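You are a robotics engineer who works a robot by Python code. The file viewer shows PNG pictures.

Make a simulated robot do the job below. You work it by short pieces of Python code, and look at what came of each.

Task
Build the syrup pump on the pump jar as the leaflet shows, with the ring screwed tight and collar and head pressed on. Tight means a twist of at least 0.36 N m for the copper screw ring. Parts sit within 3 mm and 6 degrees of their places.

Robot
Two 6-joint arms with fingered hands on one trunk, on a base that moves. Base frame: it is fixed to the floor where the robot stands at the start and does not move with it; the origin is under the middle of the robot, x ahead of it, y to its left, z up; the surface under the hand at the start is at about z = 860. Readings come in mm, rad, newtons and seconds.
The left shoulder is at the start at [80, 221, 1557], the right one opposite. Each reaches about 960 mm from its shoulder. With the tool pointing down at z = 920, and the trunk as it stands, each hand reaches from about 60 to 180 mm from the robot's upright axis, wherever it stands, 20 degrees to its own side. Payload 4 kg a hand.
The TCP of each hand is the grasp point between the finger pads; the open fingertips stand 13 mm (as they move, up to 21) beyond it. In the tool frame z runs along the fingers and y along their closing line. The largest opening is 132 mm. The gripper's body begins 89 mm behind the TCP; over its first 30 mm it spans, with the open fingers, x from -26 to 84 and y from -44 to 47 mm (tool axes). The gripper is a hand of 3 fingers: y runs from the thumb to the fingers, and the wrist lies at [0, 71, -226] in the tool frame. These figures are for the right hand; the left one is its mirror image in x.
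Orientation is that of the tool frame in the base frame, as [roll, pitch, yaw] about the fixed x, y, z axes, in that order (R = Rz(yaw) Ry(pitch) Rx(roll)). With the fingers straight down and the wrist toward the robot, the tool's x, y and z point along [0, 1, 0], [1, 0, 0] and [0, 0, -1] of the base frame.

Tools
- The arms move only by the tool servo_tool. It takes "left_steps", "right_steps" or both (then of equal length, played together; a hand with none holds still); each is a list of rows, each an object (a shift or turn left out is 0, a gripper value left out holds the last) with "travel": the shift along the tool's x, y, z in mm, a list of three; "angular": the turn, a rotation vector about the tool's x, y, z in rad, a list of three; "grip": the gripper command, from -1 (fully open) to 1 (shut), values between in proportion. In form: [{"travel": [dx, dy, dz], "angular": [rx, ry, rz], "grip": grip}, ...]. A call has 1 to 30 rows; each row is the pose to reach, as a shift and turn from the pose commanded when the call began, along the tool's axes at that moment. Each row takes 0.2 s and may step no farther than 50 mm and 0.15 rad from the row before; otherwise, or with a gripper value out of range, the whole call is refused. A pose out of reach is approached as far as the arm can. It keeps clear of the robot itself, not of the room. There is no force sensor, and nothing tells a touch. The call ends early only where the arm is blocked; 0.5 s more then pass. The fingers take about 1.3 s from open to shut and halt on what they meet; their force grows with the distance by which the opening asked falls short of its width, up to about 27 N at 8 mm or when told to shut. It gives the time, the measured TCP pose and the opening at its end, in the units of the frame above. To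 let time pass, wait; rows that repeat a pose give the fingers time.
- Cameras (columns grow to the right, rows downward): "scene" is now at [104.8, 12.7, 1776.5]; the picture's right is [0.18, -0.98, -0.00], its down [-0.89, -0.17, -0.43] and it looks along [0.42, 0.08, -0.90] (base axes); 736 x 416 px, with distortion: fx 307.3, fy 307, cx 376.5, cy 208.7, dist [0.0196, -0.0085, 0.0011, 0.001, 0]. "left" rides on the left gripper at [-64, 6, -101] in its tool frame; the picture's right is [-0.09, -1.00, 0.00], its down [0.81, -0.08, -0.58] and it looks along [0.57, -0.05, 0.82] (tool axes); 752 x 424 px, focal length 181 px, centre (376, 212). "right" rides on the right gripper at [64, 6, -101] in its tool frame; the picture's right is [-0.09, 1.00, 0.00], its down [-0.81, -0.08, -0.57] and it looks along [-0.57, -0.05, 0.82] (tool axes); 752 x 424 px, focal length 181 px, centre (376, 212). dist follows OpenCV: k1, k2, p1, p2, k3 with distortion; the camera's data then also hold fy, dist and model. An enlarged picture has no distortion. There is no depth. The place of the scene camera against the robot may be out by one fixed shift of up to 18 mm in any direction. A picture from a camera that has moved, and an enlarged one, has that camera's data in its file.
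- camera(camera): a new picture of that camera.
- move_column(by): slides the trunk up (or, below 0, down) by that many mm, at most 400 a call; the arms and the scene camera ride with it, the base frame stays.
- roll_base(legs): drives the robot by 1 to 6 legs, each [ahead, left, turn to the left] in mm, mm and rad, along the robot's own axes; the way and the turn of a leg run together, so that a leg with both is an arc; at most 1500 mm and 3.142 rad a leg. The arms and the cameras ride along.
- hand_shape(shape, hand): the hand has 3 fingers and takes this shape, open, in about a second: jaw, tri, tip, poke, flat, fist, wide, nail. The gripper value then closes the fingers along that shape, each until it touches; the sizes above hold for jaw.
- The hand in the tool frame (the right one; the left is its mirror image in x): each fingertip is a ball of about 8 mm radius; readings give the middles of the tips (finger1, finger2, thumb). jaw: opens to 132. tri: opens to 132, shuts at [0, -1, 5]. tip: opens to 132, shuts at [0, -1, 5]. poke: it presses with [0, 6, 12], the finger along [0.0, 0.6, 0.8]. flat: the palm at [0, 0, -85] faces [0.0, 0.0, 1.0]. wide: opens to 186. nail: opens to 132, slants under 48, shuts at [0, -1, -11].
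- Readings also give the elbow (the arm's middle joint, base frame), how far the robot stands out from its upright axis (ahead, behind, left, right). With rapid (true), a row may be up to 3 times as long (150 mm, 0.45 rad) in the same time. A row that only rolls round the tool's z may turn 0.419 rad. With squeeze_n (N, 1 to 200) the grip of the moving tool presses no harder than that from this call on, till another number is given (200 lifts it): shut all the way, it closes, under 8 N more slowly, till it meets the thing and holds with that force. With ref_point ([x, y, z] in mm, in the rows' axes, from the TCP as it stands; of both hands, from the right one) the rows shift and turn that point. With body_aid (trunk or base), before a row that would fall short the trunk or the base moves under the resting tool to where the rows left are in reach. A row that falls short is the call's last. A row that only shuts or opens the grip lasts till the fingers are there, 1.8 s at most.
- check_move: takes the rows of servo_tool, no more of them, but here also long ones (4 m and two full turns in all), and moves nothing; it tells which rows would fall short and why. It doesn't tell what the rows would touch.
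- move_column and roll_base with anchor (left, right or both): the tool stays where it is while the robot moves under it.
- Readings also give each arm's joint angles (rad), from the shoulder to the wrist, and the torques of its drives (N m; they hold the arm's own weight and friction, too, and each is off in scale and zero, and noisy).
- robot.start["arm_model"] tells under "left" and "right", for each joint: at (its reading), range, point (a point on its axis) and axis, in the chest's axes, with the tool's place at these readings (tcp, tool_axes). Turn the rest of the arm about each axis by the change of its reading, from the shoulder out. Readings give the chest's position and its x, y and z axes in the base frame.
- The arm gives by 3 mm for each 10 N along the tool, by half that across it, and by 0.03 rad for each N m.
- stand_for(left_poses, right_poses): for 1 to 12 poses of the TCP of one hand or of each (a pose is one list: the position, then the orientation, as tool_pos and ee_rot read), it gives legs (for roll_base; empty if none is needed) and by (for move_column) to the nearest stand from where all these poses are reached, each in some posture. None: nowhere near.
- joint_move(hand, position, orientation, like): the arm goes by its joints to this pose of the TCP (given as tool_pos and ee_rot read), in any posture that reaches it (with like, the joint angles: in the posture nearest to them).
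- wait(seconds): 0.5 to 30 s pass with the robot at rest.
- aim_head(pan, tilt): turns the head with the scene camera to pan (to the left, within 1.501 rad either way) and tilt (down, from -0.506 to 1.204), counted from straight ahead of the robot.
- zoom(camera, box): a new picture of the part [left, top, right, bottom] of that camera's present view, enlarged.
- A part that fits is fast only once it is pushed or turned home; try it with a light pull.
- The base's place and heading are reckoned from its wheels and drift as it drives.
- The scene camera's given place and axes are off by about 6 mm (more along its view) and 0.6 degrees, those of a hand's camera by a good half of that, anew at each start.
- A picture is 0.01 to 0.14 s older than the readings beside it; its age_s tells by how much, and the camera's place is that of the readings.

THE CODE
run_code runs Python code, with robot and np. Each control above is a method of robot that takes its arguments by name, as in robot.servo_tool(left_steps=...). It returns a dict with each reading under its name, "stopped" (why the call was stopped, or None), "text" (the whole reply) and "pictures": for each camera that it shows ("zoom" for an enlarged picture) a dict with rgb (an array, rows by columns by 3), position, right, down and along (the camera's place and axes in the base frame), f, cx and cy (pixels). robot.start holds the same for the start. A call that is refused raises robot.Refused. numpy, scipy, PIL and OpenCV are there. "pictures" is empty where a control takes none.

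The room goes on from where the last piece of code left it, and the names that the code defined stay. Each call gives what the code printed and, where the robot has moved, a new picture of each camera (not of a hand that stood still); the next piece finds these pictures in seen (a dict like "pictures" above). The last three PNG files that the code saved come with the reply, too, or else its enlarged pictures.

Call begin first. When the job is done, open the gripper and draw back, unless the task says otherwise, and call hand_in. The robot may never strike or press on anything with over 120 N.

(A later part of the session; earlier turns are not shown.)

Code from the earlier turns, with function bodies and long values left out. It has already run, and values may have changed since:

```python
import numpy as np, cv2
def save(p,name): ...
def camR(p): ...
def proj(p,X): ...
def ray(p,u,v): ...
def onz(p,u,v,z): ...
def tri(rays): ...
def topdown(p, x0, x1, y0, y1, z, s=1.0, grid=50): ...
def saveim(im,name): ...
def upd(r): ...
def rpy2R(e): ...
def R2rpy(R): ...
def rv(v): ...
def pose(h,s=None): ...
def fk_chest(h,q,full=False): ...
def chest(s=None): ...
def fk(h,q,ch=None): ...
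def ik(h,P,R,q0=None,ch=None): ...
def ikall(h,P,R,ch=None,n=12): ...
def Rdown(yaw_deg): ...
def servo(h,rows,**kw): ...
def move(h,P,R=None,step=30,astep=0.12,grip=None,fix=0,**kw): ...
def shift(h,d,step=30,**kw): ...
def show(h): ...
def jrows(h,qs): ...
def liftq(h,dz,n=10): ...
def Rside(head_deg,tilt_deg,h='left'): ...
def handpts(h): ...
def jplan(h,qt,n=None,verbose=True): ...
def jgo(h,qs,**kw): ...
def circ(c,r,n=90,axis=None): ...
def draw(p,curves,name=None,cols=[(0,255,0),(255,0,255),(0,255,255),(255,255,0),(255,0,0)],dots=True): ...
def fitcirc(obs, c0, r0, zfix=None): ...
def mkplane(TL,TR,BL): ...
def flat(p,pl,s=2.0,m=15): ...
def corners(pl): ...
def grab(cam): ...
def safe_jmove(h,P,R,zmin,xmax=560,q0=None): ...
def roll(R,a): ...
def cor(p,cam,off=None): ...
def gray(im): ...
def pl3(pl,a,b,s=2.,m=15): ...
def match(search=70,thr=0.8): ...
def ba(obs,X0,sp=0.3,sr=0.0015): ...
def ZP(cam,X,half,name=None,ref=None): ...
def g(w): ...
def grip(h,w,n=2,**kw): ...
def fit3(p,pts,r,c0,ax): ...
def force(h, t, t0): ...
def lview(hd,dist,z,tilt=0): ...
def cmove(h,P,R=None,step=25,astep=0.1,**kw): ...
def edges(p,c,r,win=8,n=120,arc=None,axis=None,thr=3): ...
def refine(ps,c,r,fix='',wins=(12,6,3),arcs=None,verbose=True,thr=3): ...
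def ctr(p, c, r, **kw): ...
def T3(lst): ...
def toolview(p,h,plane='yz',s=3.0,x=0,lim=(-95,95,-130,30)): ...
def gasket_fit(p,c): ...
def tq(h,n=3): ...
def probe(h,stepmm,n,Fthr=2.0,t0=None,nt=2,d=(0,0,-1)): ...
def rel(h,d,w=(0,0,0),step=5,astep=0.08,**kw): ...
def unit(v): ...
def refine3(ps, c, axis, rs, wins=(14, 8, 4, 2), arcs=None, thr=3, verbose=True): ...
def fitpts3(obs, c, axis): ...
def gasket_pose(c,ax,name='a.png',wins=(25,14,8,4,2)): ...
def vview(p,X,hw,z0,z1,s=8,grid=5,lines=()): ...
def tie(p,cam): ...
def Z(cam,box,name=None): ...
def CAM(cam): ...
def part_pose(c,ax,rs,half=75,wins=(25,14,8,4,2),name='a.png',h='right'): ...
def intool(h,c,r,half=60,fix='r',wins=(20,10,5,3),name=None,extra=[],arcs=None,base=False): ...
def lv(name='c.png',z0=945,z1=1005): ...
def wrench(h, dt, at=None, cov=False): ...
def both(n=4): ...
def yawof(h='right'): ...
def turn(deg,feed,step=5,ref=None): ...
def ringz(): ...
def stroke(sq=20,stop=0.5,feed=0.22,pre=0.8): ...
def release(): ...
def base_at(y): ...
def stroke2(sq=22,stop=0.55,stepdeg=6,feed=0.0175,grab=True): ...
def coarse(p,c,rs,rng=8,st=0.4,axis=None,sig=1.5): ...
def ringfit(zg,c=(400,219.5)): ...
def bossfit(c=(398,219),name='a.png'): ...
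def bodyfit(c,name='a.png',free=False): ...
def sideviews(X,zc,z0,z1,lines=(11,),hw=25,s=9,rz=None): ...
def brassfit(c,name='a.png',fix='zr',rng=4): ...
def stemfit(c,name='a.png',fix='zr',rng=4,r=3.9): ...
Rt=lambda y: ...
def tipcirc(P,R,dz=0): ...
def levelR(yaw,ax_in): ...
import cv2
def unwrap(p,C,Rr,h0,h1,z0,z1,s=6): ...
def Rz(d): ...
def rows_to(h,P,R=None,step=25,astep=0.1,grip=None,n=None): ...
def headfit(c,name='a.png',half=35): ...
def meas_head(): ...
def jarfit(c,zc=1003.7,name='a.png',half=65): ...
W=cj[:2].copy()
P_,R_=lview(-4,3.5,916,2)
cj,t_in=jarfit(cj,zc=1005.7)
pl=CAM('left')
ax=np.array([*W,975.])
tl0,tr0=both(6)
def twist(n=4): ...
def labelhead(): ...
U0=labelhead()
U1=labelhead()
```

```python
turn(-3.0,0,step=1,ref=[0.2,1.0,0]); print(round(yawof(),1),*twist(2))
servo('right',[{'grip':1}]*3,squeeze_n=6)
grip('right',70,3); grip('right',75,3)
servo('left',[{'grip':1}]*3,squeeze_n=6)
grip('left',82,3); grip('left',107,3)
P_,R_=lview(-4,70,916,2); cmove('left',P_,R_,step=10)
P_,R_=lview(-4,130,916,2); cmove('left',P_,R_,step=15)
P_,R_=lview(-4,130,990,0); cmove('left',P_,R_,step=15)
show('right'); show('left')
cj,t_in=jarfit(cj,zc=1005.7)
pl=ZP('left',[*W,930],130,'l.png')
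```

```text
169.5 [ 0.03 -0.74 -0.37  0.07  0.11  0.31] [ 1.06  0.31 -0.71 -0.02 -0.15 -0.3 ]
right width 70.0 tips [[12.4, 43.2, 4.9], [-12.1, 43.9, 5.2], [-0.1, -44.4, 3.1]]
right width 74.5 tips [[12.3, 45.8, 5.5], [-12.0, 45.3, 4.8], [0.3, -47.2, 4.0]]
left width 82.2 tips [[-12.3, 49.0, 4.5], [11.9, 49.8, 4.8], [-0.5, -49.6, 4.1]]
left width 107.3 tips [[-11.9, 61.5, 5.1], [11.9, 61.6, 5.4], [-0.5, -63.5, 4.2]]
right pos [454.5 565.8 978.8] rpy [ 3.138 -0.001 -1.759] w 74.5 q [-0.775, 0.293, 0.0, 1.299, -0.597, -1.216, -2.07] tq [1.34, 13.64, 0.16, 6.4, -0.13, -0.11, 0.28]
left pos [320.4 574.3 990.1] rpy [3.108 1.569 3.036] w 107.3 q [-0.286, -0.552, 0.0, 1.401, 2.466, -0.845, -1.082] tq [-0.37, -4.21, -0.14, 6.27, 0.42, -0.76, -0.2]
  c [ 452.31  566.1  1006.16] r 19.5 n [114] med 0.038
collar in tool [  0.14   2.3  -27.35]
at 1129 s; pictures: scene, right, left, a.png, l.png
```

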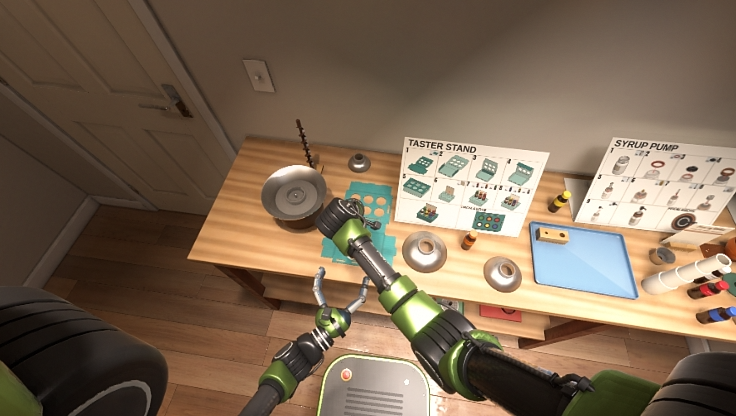

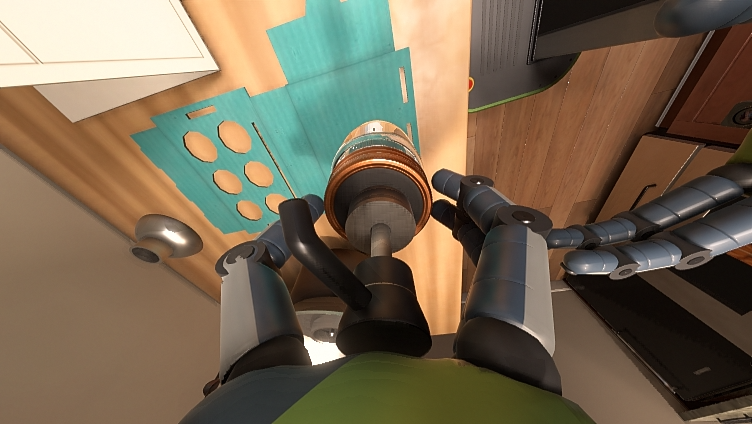

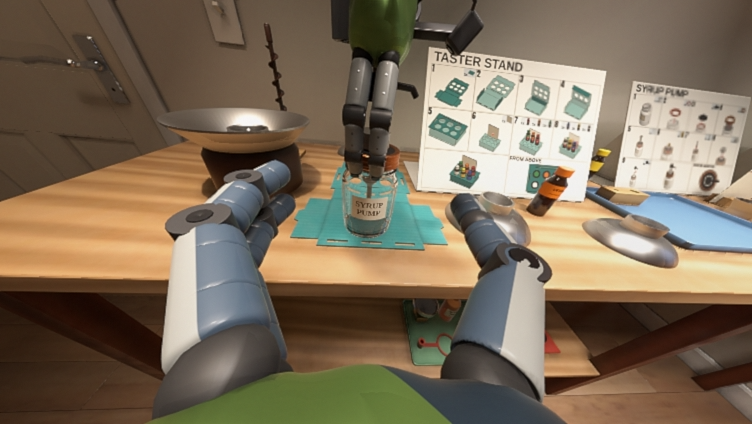

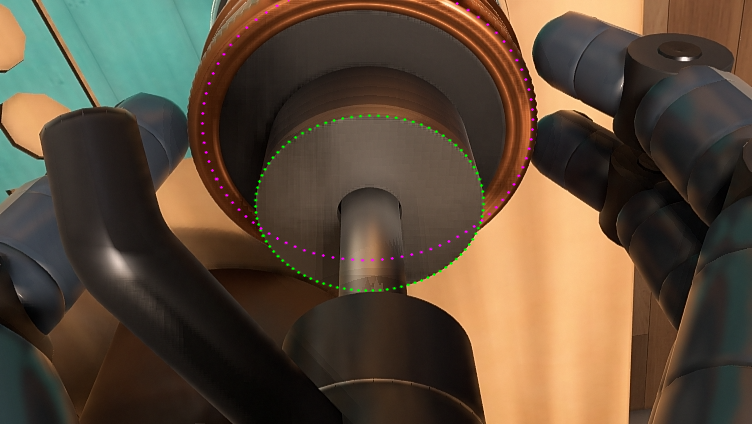

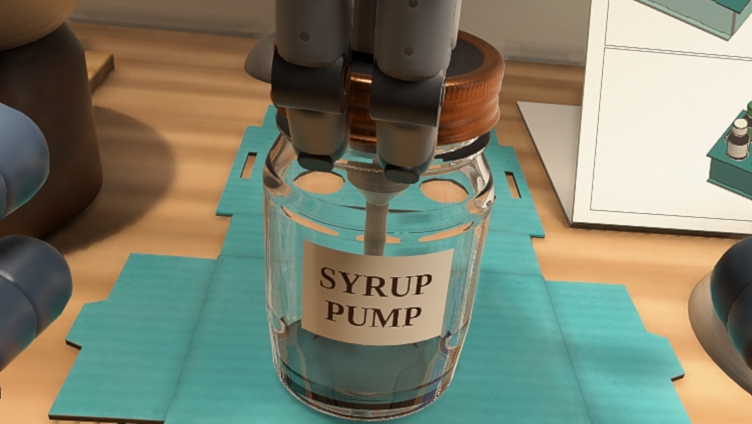

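```python
grip('right',92,3)
shift('right',[0,0,20],step=8)
r_=robot.move_column(by=-70,anchor='both'); upd(r_); print(r_['stopped'],r_['chest position'])
show('right'); show('left')
cj,t=jarfit(cj,zc=1005.7)
for P_,y_ in [((600,573,977),169),((600,573,988),169),((600,573,1060),175),((600,573,1060),185),((600,573,1100),175)]:
    print(P_,y_,robot.check_move(right_steps=rows_to('right',P_,Rdown(y_),n=8))['text'][:150].replace('\n',' | '))
```

```text
right width 91.8 tips [[11.5, 54.6, 4.5], [-11.9, 54.8, 4.8], [0.3, -55.3, 3.2]]
None [-43.6, 458.7, 1517.6]
right pos [453.2 568.1 999.7] rpy [ 3.138  0.001 -1.759] w 91.9 q [-0.777, 0.302, 0.0, 1.546, -0.562, -1.431, -2.213] tq [0.47, 14.17, 0.4, 6.94, -0.08, -0.12, 0.25]
left pos [320.6 574.5 990.2] rpy [-2.436  1.57  -2.509] w 107.3 q [-0.276, -0.677, 0.0, 1.703, 2.33, -0.721, -0.901] tq [0.42, -6.47, -0.08, 7.48, 0.33, -0.67, -0.19]
  c [ 452.02  566.48 1006.23] r 19.5 n [93] med 0.041
collar in tool [ 1.81  0.88 -6.52]
(600, 573, 977) 169 every row is in reach | right fingertips at the last pose, as now bent (base frame): [[544.0, 571.0, 972.0], [549.0, 594.0, 972.0], [654.0, 562.0, 974.0
(600, 573, 988) 169 every row is in reach | right fingertips at the last pose, as now bent (base frame): [[544.0, 571.0, 983.0], [549.0, 594.0, 983.0], [654.0, 562.0, 985.0
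(600, 573, 1060) 175 every row is in reach | right fingertips at the last pose, as now bent (base frame): [[545.0, 565.0, 1055.0], [547.0, 589.0, 1055.0], [654.0, 567.0, 105
(600, 573, 1060) 185 every row is in reach | right fingertips at the last pose, as now bent (base frame): [[547.0, 556.0, 1055.0], [545.0, 580.0, 1055.0], [654.0, 577.0, 105
(600, 573, 1100) 175 every row is in reach | right fingertips at the last pose, as now bent (base frame): [[544.0, 565.0, 1095.0], [547.0, 589.0, 1095.0], [654.0, 567.0, 109
at 1133 s; pictures: scene, right, a.png
```

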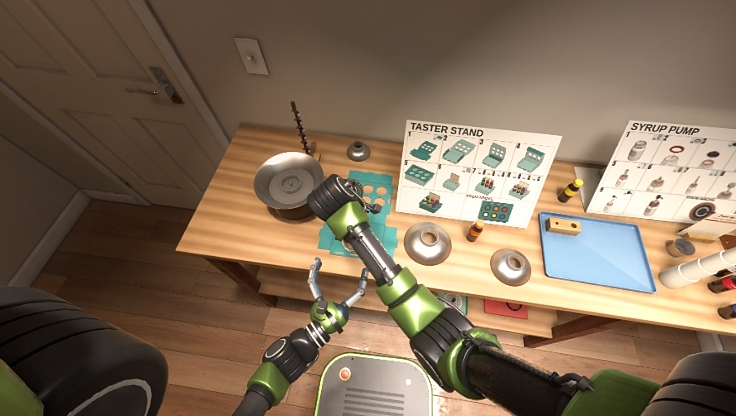

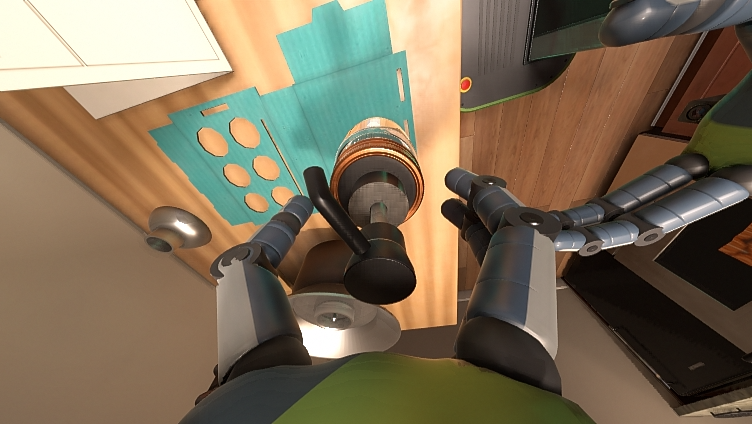

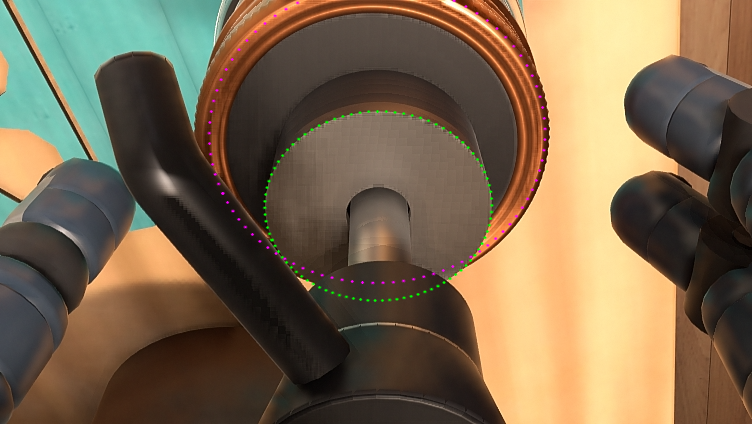

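```python
rel('right',[t[0]-0.3,t[1]-1.3,11],[0,0,0],step=6)
rel('right',[0,0,10.5],[0,0,0],step=6)
grip('right',76,3,squeeze_n=8)
servo('right',[{'grip':1}]*6,squeeze_n=8)
servo('right',[{'grip':1}]*4,squeeze_n=22)
show('right')
cj,t_in=jarfit(cj,zc=1005.7,name='b.png')
shift('right',[0,0,4],step=2); shift('right',[0,0,5],step=2.5)
P,R=pose('right'); zc=P[2]
for x,y in ((525,570),(601,572)):
    cmove('right',np.array([x,y,zc]),R,step=5); show('right')
P,R=pose('right'); cj,t_in=jarfit(P+R@t_in,zc=(P+R@t_in)[2])
pl=ZP('left',[*cj[:2],990],220,'l.png')
```

```text
right width 75.4 tips [[11.4, 46.2, 4.8], [-11.9, 46.2, 5.0], [-0.7, -47.7, 3.9]]
right pos [451.5 566.6 977.9] rpy [ 3.136 -0.001 -1.759] w 63.5 q [-0.775, 0.291, 0.0, 1.496, -0.567, -1.382, -2.182] tq [0.68, 13.95, 0.79, 6.37, -0.02, -0.01, 0.28]
  c [ 449.76  566.41 1006.54] r 19.5 n [111] med 0.046
collar in tool [  0.54   1.84 -28.63]
right pos [524.8 569.7 987.9] rpy [ 3.136 -0.001 -1.76 ] w 63.5 q [-0.686, 0.454, 0.0, 1.281, -0.539, -1.29, -2.231] tq [0.76, 19.06, 0.43, 7.83, -0.42, 0.31, 0.29]
right pos [602.4 571.7 986.8] rpy [-3.141 -0.003 -1.762] w 63.5 q [-0.611, 0.66, 0.0, 0.934, -0.541, -1.126, -2.218] tq [0.75, 22.23, 0.41, 8.48, -0.24, 0.21, 0.28]
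  c [ 600.65  571.94 1015.03] r 19.5 n [111] med 0.087
collar in tool [  0.18   1.75 -28.23]
at 1148 s; pictures: scene, right, b.png, a.png, l.png
```

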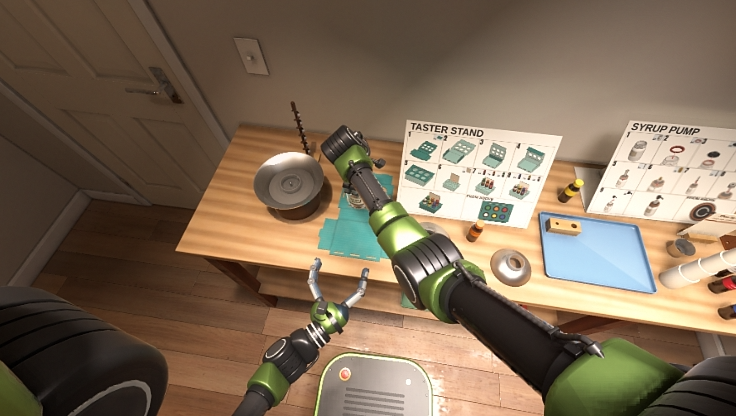

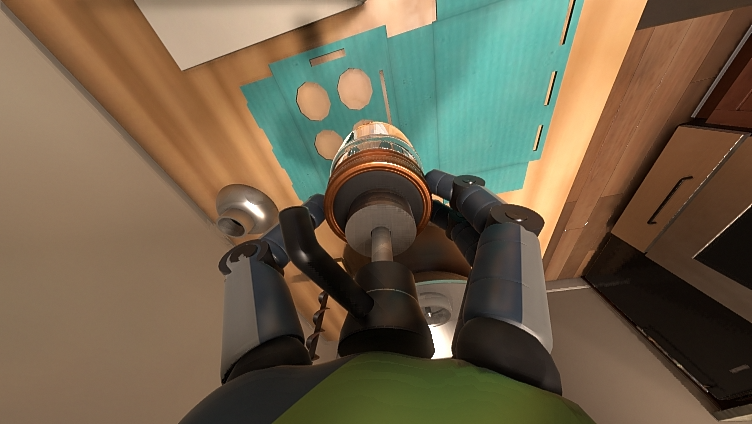

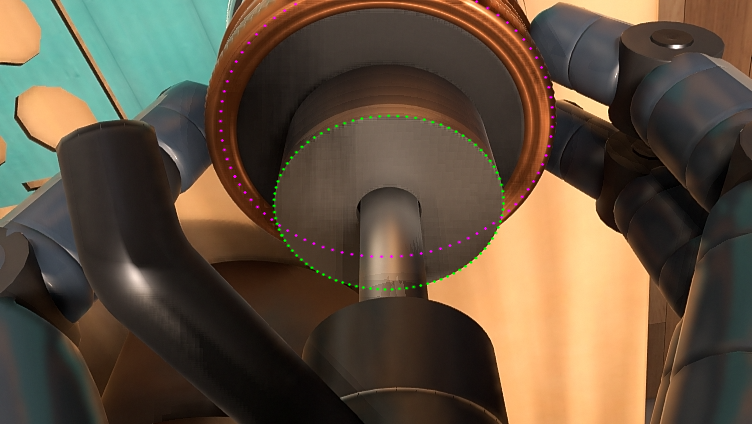

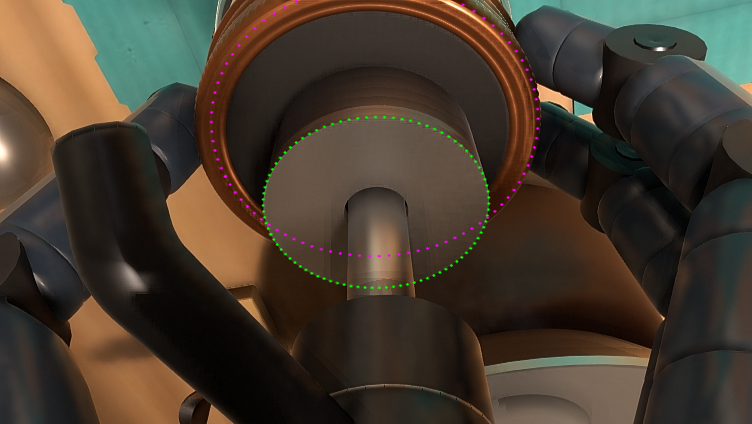

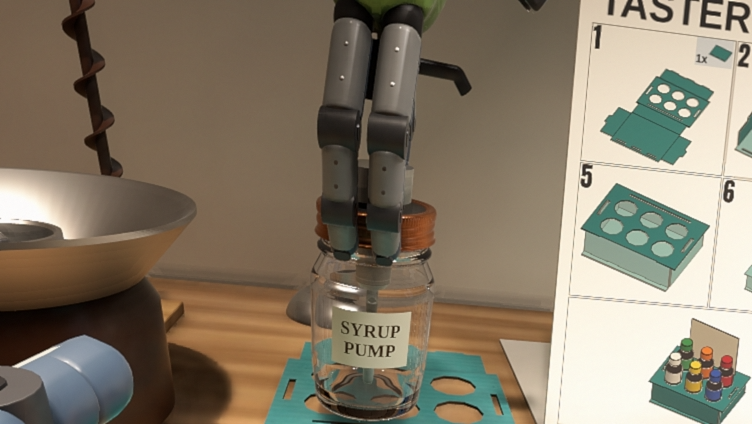

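```python
t0=tq('right',4)
shift('right',[0,0,-4],step=2)
r=probe('right',1.0,10,3.5,t0=t0)
servo('right',[{'grip':1}]*3,squeeze_n=6)
grip('right',70,3); grip('right',92,3)
shift('right',[0,0,30],step=8)
cj,t=jarfit(cj,zc=1005.7)
shift('right',[0,0,75],step=15)
show('right')
W=cj[:2].copy()
P_,R_=lview(-3,200,985,0)
cmove('left',P_,R_,step=15); show('left')
def headings():
    p=ZP('right',[*W,1060],35)
    c0=coarse(p,np.array([*W,1060.]),[(14.4,0)],4,0.25)
    r=refine([p],c0,14.4,fix='r',wins=(5,3,2)); hh=r[:3].copy()
    P,R=pose('right'); t=R.T@(hh-P); print('head in tool',np.round(t,2))
    p=ZP('right',hh+np.array([0,-20,-7]),60)
    saveim(topdown(p,hh[0]-35,hh[0]+35,hh[1]-55,hh[1]+20,hh[2]-7,8,5),'t.png')
    pl=ZP('left',[*W,915],75); U=unwrap(pl,W,37.8,120,240,888,945,5)
    V=vview(pl,W,48,880,945,5,lines=(38,))
    saveim(np.vstack([U,V]),'u.png')
    return hh,t
hh,t=headings()
```

```text
1.0 [600.6, 571.7, 981.4] [-0.5  0.1  0.5]
  2.0 [600.7, 570.9, 981.0] [-0.3 -0.1  0.2]
  3.0 [599.4, 571.5, 980.5] [-0.6 -0.2  0.4]
  4.0 [601.2, 571.1, 978.1] [-0.7 -0.1  0.8]
  5.0 [600.7, 571.0, 977.9] [0.9 0.  2.1]
  6.0 [600.5, 571.4, 978.2] [ 0.1 -0.6  5.5]
right width 70.0 tips [[11.7, 41.0, 4.8], [-12.6, 41.7, 4.6], [0.0, -45.1, 4.8]]
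right width 91.7 tips [[12.4, 53.2, 4.5], [-12.4, 53.0, 5.2], [-0.2, -55.3, 4.4]]
  c [ 601.47  571.49 1006.31] r 19.5 n [92] med 0.028
collar in tool [ 0.21 -0.52 -0.21]
right pos [ 602.2  572.9 1082.5] rpy [-3.141 -0.001 -1.762] w 91.7 q [-0.609, 0.681, 0.0, 1.175, -0.496, -1.353, -2.356] tq [0.75, 20.79, 0.01, 6.46, -0.03, 0.02, 0.21]
left pos [401.  581.1 985.4] rpy [1.292 1.565 1.236] w 107.3 q [-0.106, -0.503, 0.0, 1.621, 2.093, -0.771, -0.684] tq [0.22, -2.26, -0.35, 7.46, 0.49, -0.4, -0.17]
  c [ 600.7   571.3  1059.66] r 14.4 n [118] med 0.067
head in tool [ 1.87  1.38 22.94]
at 1166 s; pictures: scene, right, left, a.png, t.png, u.png
```

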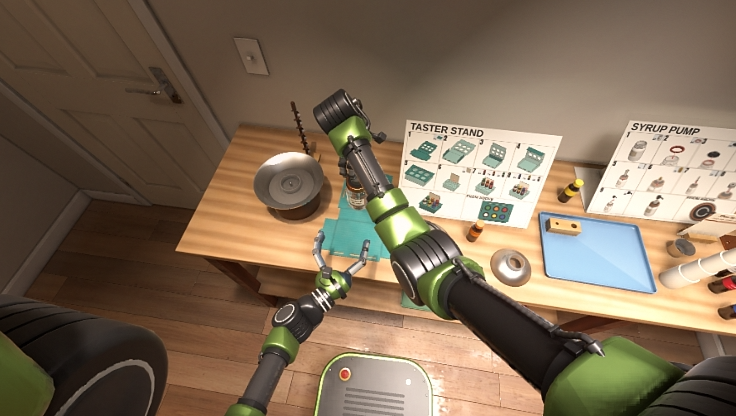

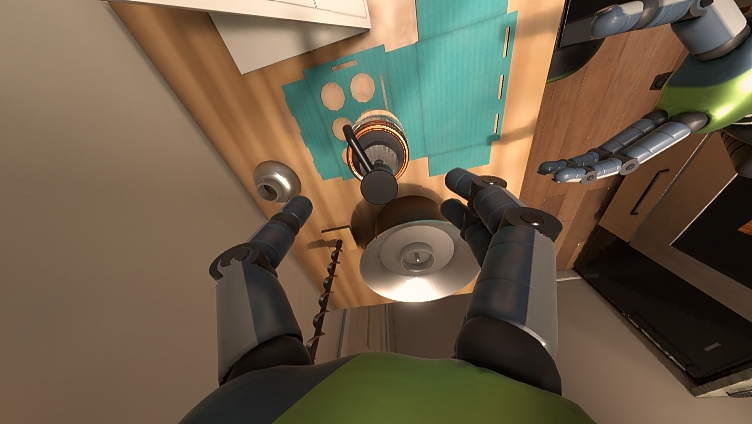

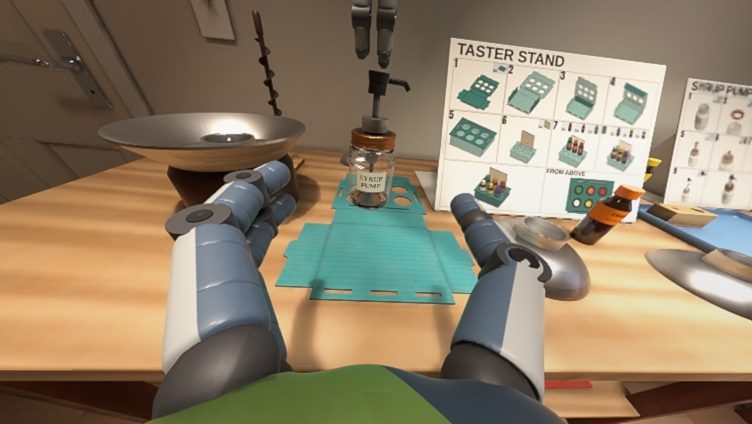

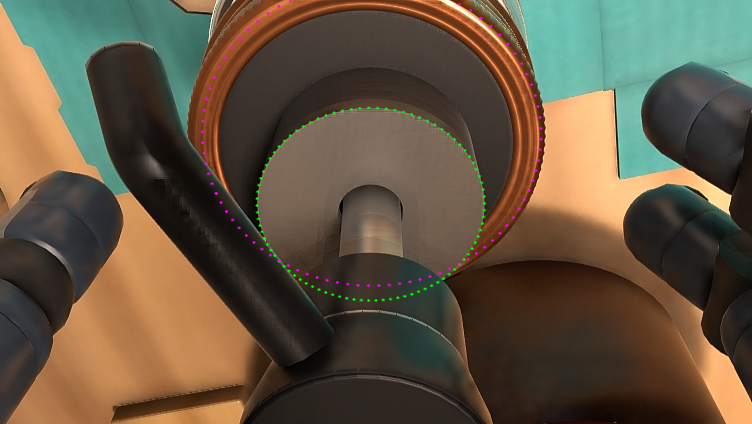

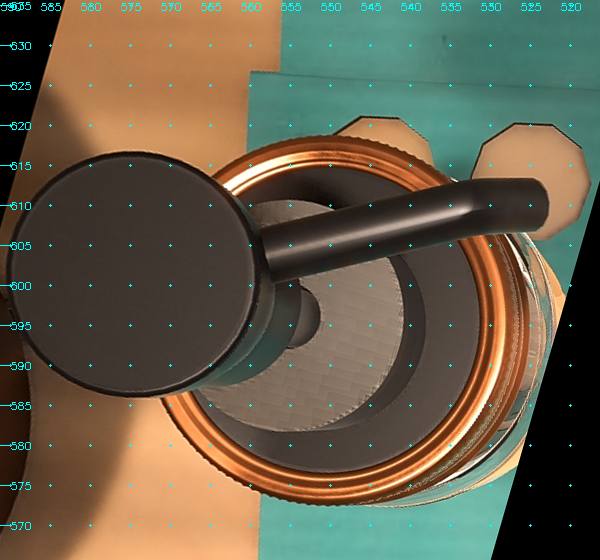

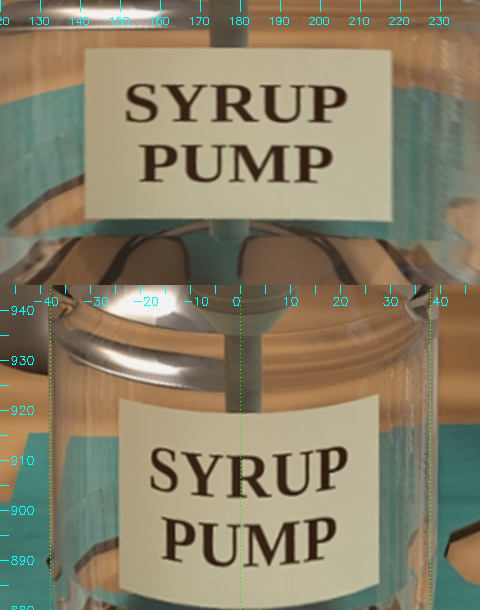

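```python
Rg=Rdown(181)
cmove('right',np.array([*hh[:2],1082.])-Rg@np.array([-0.5,1.2,0]),Rg,step=10,astep=0.06)
grip('right',38,4)
def headtool(z=1060):
    p=ZP('right',[*W,z],35)
    c0=coarse(p,np.array([*W,float(z)]),[(14.4,0)],4,0.25)
    r=refine([p],c0,14.4,fix='r',wins=(5,3,2)); draw(p,[circ(r[:3],14.4)],'a.png')
    P,R=pose('right'); t=R.T@(r[:3]-P); print('head in tool',np.round(t,2)); return t
t=headtool()
rel('right',[t[0]+0.6,t[1]-1.2,12],[0,0,0],step=6)
t=headtool()
rel('right',[t[0]+0.6,t[1]-1.2,t[2]+2.0],[0,0,0],step=6)
t=headtool(); show('right')
```

```text
right width 39.6 tips [[11.5, 27.4, 4.7], [-11.7, 27.0, 4.7], [0.0, -28.4, 4.0]]
  c [ 600.26  571.28 1058.83] r 14.4 n [120] med 0.058
head in tool [-2.21  0.22 21.67]
  c [ 600.73  571.18 1059.98] r 14.4 n [120] med 0.065
head in tool [-0.02  1.63 10.92]
  c [ 600.69  570.97 1060.47] r 14.4 n [120] med 0.072
head in tool [-0.99  1.2  -2.87]
right pos [ 601.9  570.  1057.6] rpy [ 3.138 -0.001 -1.552] w 39.6 q [-0.588, 0.635, 0.0, 1.182, -0.377, -1.227, -2.552] tq [0.19, 18.85, 0.73, 7.2, -0.07, 0.18, 0.31]
at 1171 s; pictures: scene, right, a.png
```

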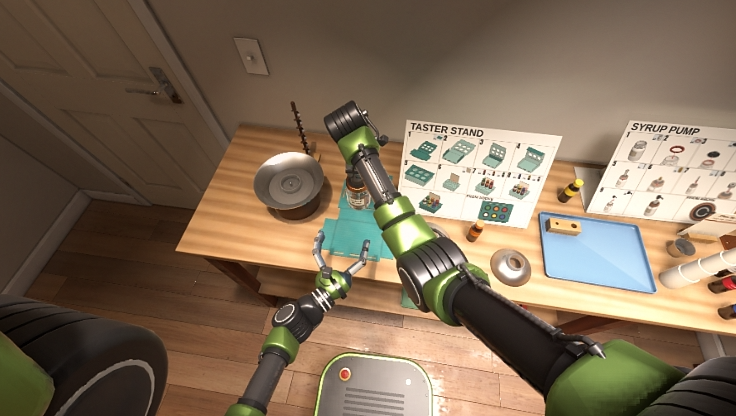

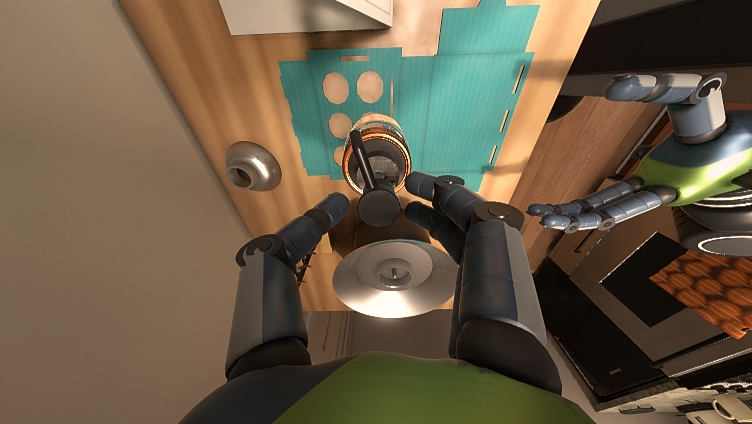

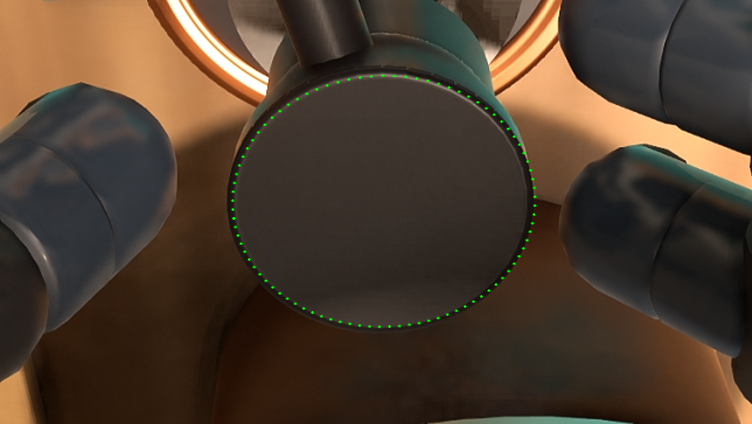

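```python
grip('right',26,2,squeeze_n=5)
servo('right',[{'grip':1}]*6,squeeze_n=5)
show('right')
turn(14.4,0,step=2,ref=[-0.8,1.2,0]); print(yawof())
pl=ZP('left',[*W,1015],85); A0=vview(pl,W,45,955,1070,5,lines=(4.9,))
t0=tq('right',4)
n=0
for i in range(8):
    shift('right',[0,0,1.0],step=1); n+=1
    t=tq('right',2); F=force('right',t,t0); print(i,pose('right')[0],np.round(F,1))
    if F[2]<-2.8 and i>=5: break
pl=ZP('left',[*W,1015],85); A1=vview(pl,W,45,955,1070,5,lines=(4.9,))
print('down')
for i in range(n+4):
    shift('right',[0,0,-1.0],step=1)
    t=tq('right',2); F=force('right',t,t0); print(i,pose('right')[0],np.round(F,1))
    if F[2]>2.0 and i>=n-1: break
pl=ZP('left',[*W,1015],85); A2=vview(pl,W,45,955,1070,5,lines=(4.9,))
saveim(np.hstack([A0,A1,A2]),'c.png')
```

```text
right width 26.8 tips [[11.8, 21.1, 5.2], [-11.6, 21.9, 5.7], [0.5, -21.0, 4.7]]
right pos [ 601.7  570.1 1057.3] rpy [ 3.138 -0.001 -1.552] w 21.1 q [-0.588, 0.635, 0.0, 1.183, -0.377, -1.227, -2.552] tq [0.18, 19.38, 0.52, 6.82, -0.01, 0.16, 0.38]
166.69550369317332
0 [ 601.3  572.2 1056.2] [ 0.3  0.  -1.5]
1 [ 600.6  571.  1057. ] [ 0.2 -0.1 -2.4]
2 [ 600.7  570.2 1059.1] [ 0.5  0.2 -1.8]
3 [ 600.7  569.7 1060.7] [ 0.4  0.1 -2.9]
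4 [ 601.1  570.8 1062.6] [ 0.1  0.  -1.8]
5 [ 600.   571.6 1062.4] [-0.2 -0.  -4. ]
down
0 [ 600.6  570.9 1061.7] [-0.1 -0.1 -3.8]
1 [ 600.6  568.8 1059.9] [-0.8  0.1 -1. ]
2 [ 601.   569.2 1059.7] [-0.3 -0.2 -1.6]
3 [ 601.8  570.  1057.9] [-0.3  0.  -2. ]
4 [ 600.7  570.  1056.9] [-0.3 -0.1 -2.1]
5 [ 599.8  567.9 1056.7] [-0.1 -0.1 -1.4]
6 [ 601.   571.4 1055.8] [-0.3 -0.2  0.2]
7 [ 601.2  571.3 1055.6] [ 0.  -0.1  0.5]
8 [ 599.9  570.7 1054.6] [-0.4 -0.4  1.5]
9 [ 599.9  570.7 1054.6] [-0.1 -0.2  0.9]
at 1195 s; pictures: scene, right, c.png
```

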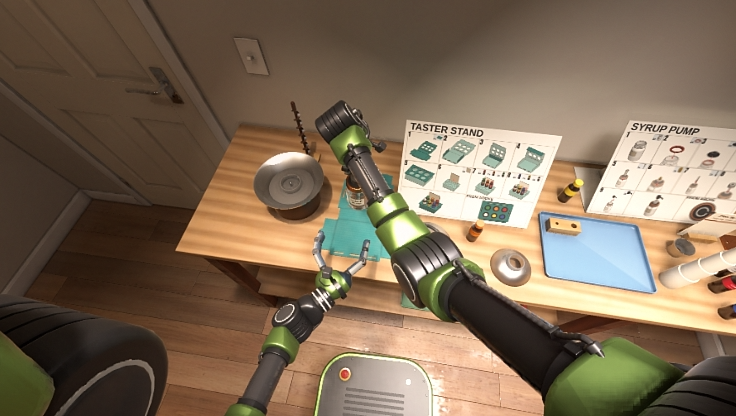

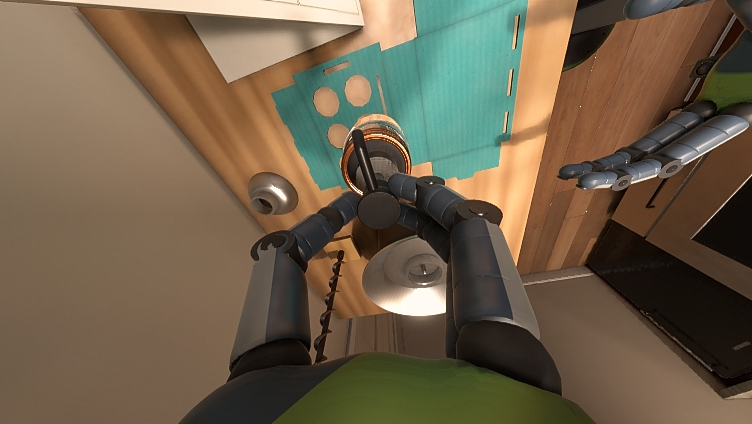

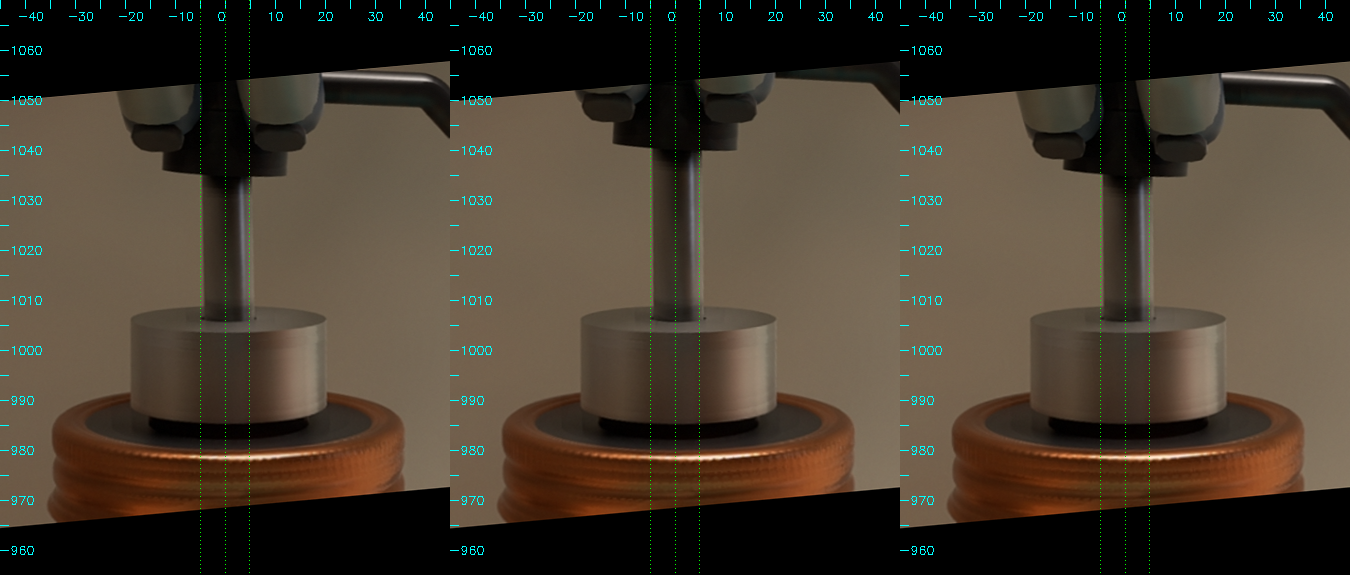

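```python
shift('right',[0,0,1.2],step=1.2)
grip('right',27,3); grip('right',50,3)
shift('right',[0,0,28],step=8)
show('right')
cj,t=jarfit(cj,zc=1005.9); W=cj[:2].copy()
hh,t=headings(); print('head-collar',np.round(hh-cj,2))
pl=ZP('left',[*W,1025],90); saveim(vview(pl,W,55,970,1075,7,lines=(4.9,)),'c.png')
```

```text
right width 26.9 tips [[12.8, 20.6, 4.3], [-12.0, 20.5, 4.9], [-0.5, -22.0, 3.5]]
right width 50.4 tips [[11.8, 32.6, 5.8], [-11.5, 33.0, 4.4], [-0.5, -33.9, 4.1]]
right pos [ 602.1  570.1 1082.1] rpy [ 3.138 -0.001 -1.803] w 50.4 q [-0.611, 0.681, 0.0, 1.175, -0.511, -1.375, -2.32] tq [0.64, 19.13, 0.84, 6.52, -0.11, -0.1, 0.2]
  c [ 600.76  571.05 1006.98] r 19.5 n [79] med 0.003
collar in tool [-0.69  1.26 75.12]
  c [ 601.25  570.21 1059.9 ] r 14.4 n [119] med 0.058
head in tool [ 0.06  0.77 22.2 ]
head-collar [ 0.5  -0.84 52.93]
at 1200 s; pictures: scene, right, t.png, u.png, c.png
```

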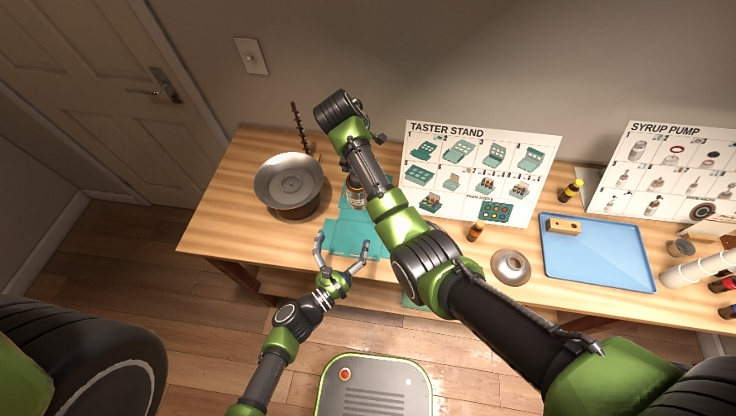

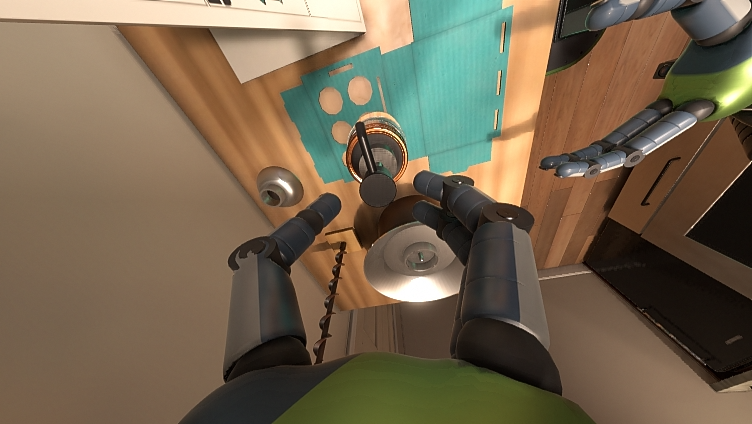

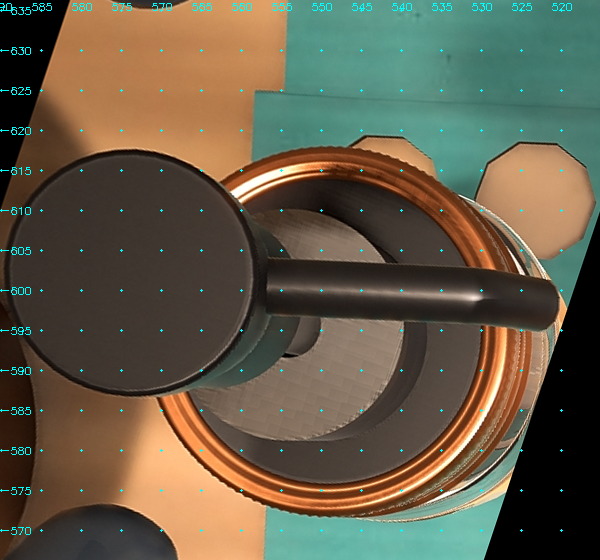

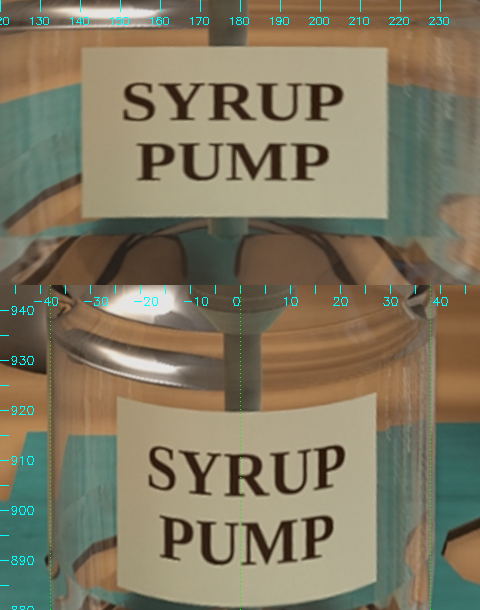

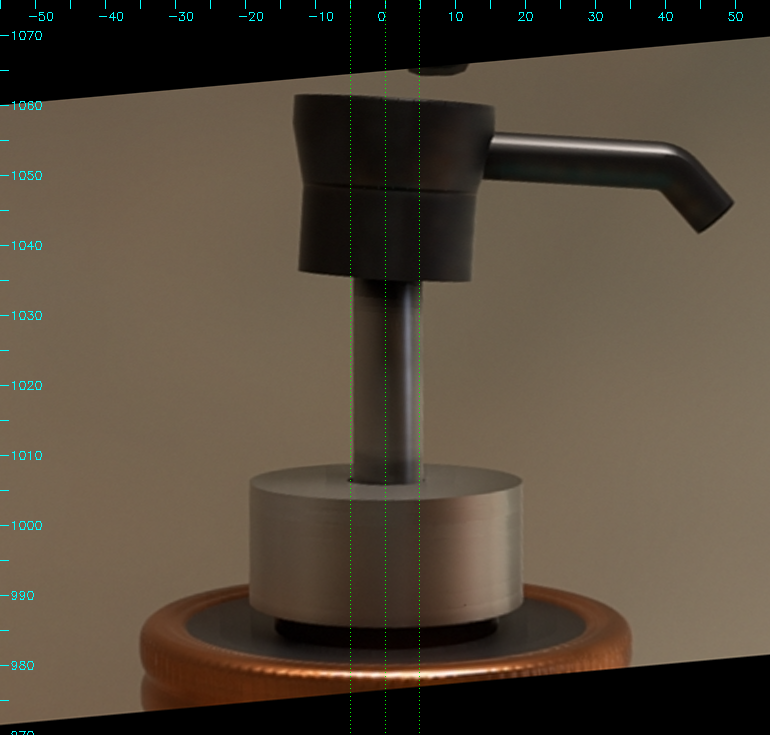

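```python
p=ZP('right',hh+np.array([0,0,-15]),30)
rb=refine([p],hh+np.array([0,1.3,-25]),12.5,fix='rz',wins=(8,5,3))
print('top - bottom',np.round(hh-rb[:3],2))
draw(p,[circ(hh,14.4),circ(rb[:3],12.5)],'a.png')
grip('right',100,4)
shift('right',[0,0,40],step=15)
cmove('right',np.array([470,520,1140.]),Rdown(160),step=25,astep=0.08)
cmove('right',np.array([380,330,1140.]),Rdown(150),step=30,astep=0.08)
pl=ZP('left',[*W,965],240,'l.png')
PL,RL=pose('left')
cmove('left',np.array([305,583,1000.]),RL,step=20)
show('right'); show('left')
```

```text
c [ 601.12  571.37 1034.9 ] r 12.5 n [54] med 0.025
top - bottom [ 0.13 -1.15 25.  ]
right width 100.8 tips [[12.1, 58.4, 5.2], [-11.7, 57.6, 5.0], [-0.1, -58.8, 3.6]]
right pos [ 379.1  332.9 1139.7] rpy [ 3.141 -0.005 -2.095] w 100.8 q [-0.429, 0.024, 0.0, 2.36, -0.585, -1.876, -2.513] tq [0.76, 6.39, 0.59, 5.11, -0.02, 0.08, 0.38]
left pos [ 305.2  583.6 1000.7] rpy [1.348 1.563 1.29 ] w 107.3 q [-0.274, -0.733, 0.0, 1.754, 2.353, -0.712, -0.927] tq [-0.49, -7.22, -0.13, 7.06, 0.46, -0.64, -0.22]
at 1208 s; pictures: scene, right, left, a.png, l.png
```

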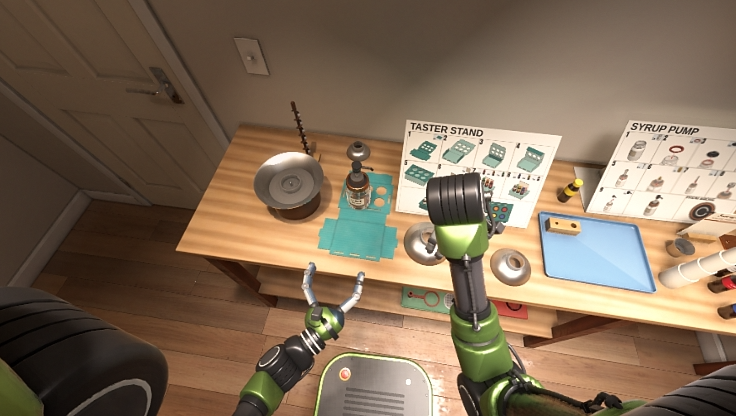

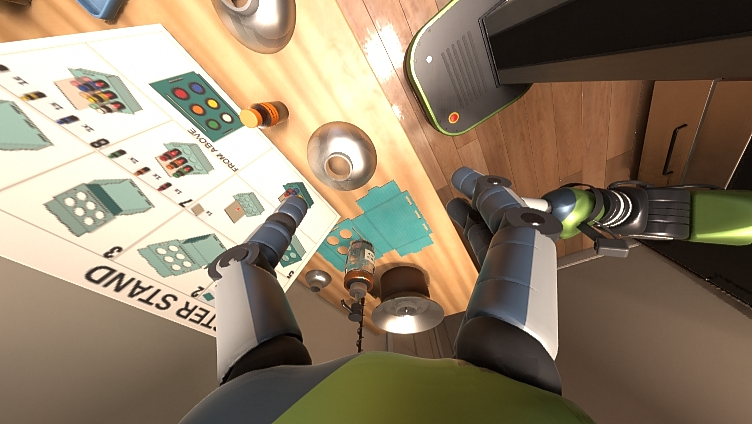

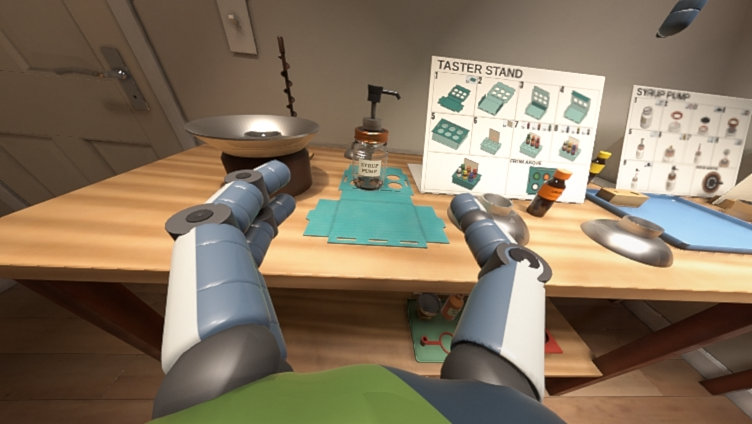

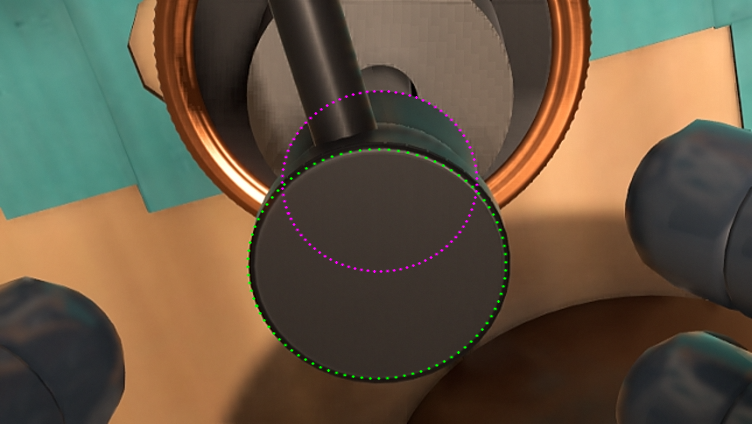

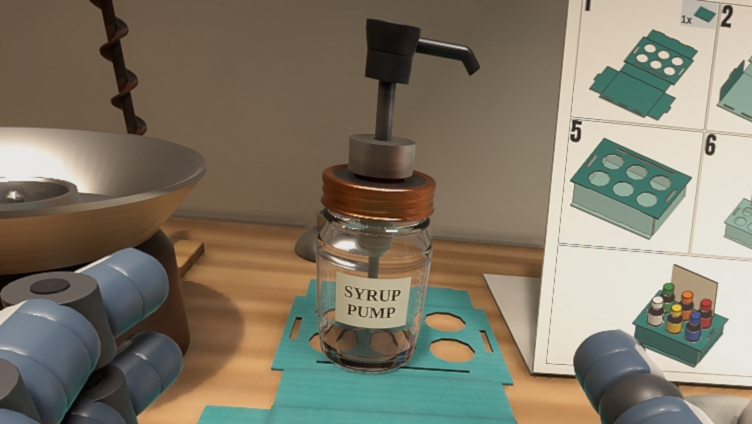

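```python
def td(p,z=861,x0=300,x1=850,y0=-450,y1=950,s=0.9):
    xs=np.arange(x1,x0,-1/s); ys=np.arange(y1,y0,-1/s)
    Y,X=np.meshgrid(ys,xs); D=np.stack([X,Y,np.full_like(X,z)],-1)-np.array(p['position'])
    a=D@np.array(p['right']); b=D@np.array(p['down']); c=D@np.array(p['along'])
    u=a/c; v=b/c; k=[0.0196,-0.0085,0.0011,0.001]; r2=u*u+v*v; f=1+k[0]*r2+k[1]*r2*r2
    uu=u*f+2*k[2]*u*v+k[3]*(r2+2*u*u); vv=v*f+k[2]*(r2+2*v*v)+2*k[3]*u*v
    im=cv2.remap(np.ascontiguousarray(p['rgb']),(uu*307.3+376.5).astype(np.float32),(vv*307+208.7).astype(np.float32),cv2.INTER_LINEAR)
    for y in range(-400,y1,100): im[::6,int((y1-y)*s)]=(0,255,255)
    for x in range(400,x1,100): im[int((x1-x)*s),::6]=(0,255,255)
    return im
cmove('right',np.array([300,200,1140.]),Rdown(140),step=30,astep=0.08)
r_=robot.wait(seconds=2); upd(r_)
now=robot.camera(camera='scene')['pictures']['scene']
saveim(np.vstack([td(robot.start['pictures']['scene']),td(now)]),'cmp.png')
pz=ZP('scene',[*W,960],160,'s.png')
```

```text
NOT MOVED: right hand would fall short: row 5, 6 (row 5: joint 3 at its end (1 is at the shoulder); short by 22.0 mm and 0.017 rad; the last pose is in reach with the trunk moved by 50.0 mm; with body_aid the robot looks for a place from which the rows are in reach)
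right fingertips at the last pose, as now bent (base frame): [[249.0, 226.0, 1134.0], [265.0, 245.0, 1134.0], [347.0, 160.0, 1135.0]]
at 1210 s; pictures: scene, cmp.png, s.png
```

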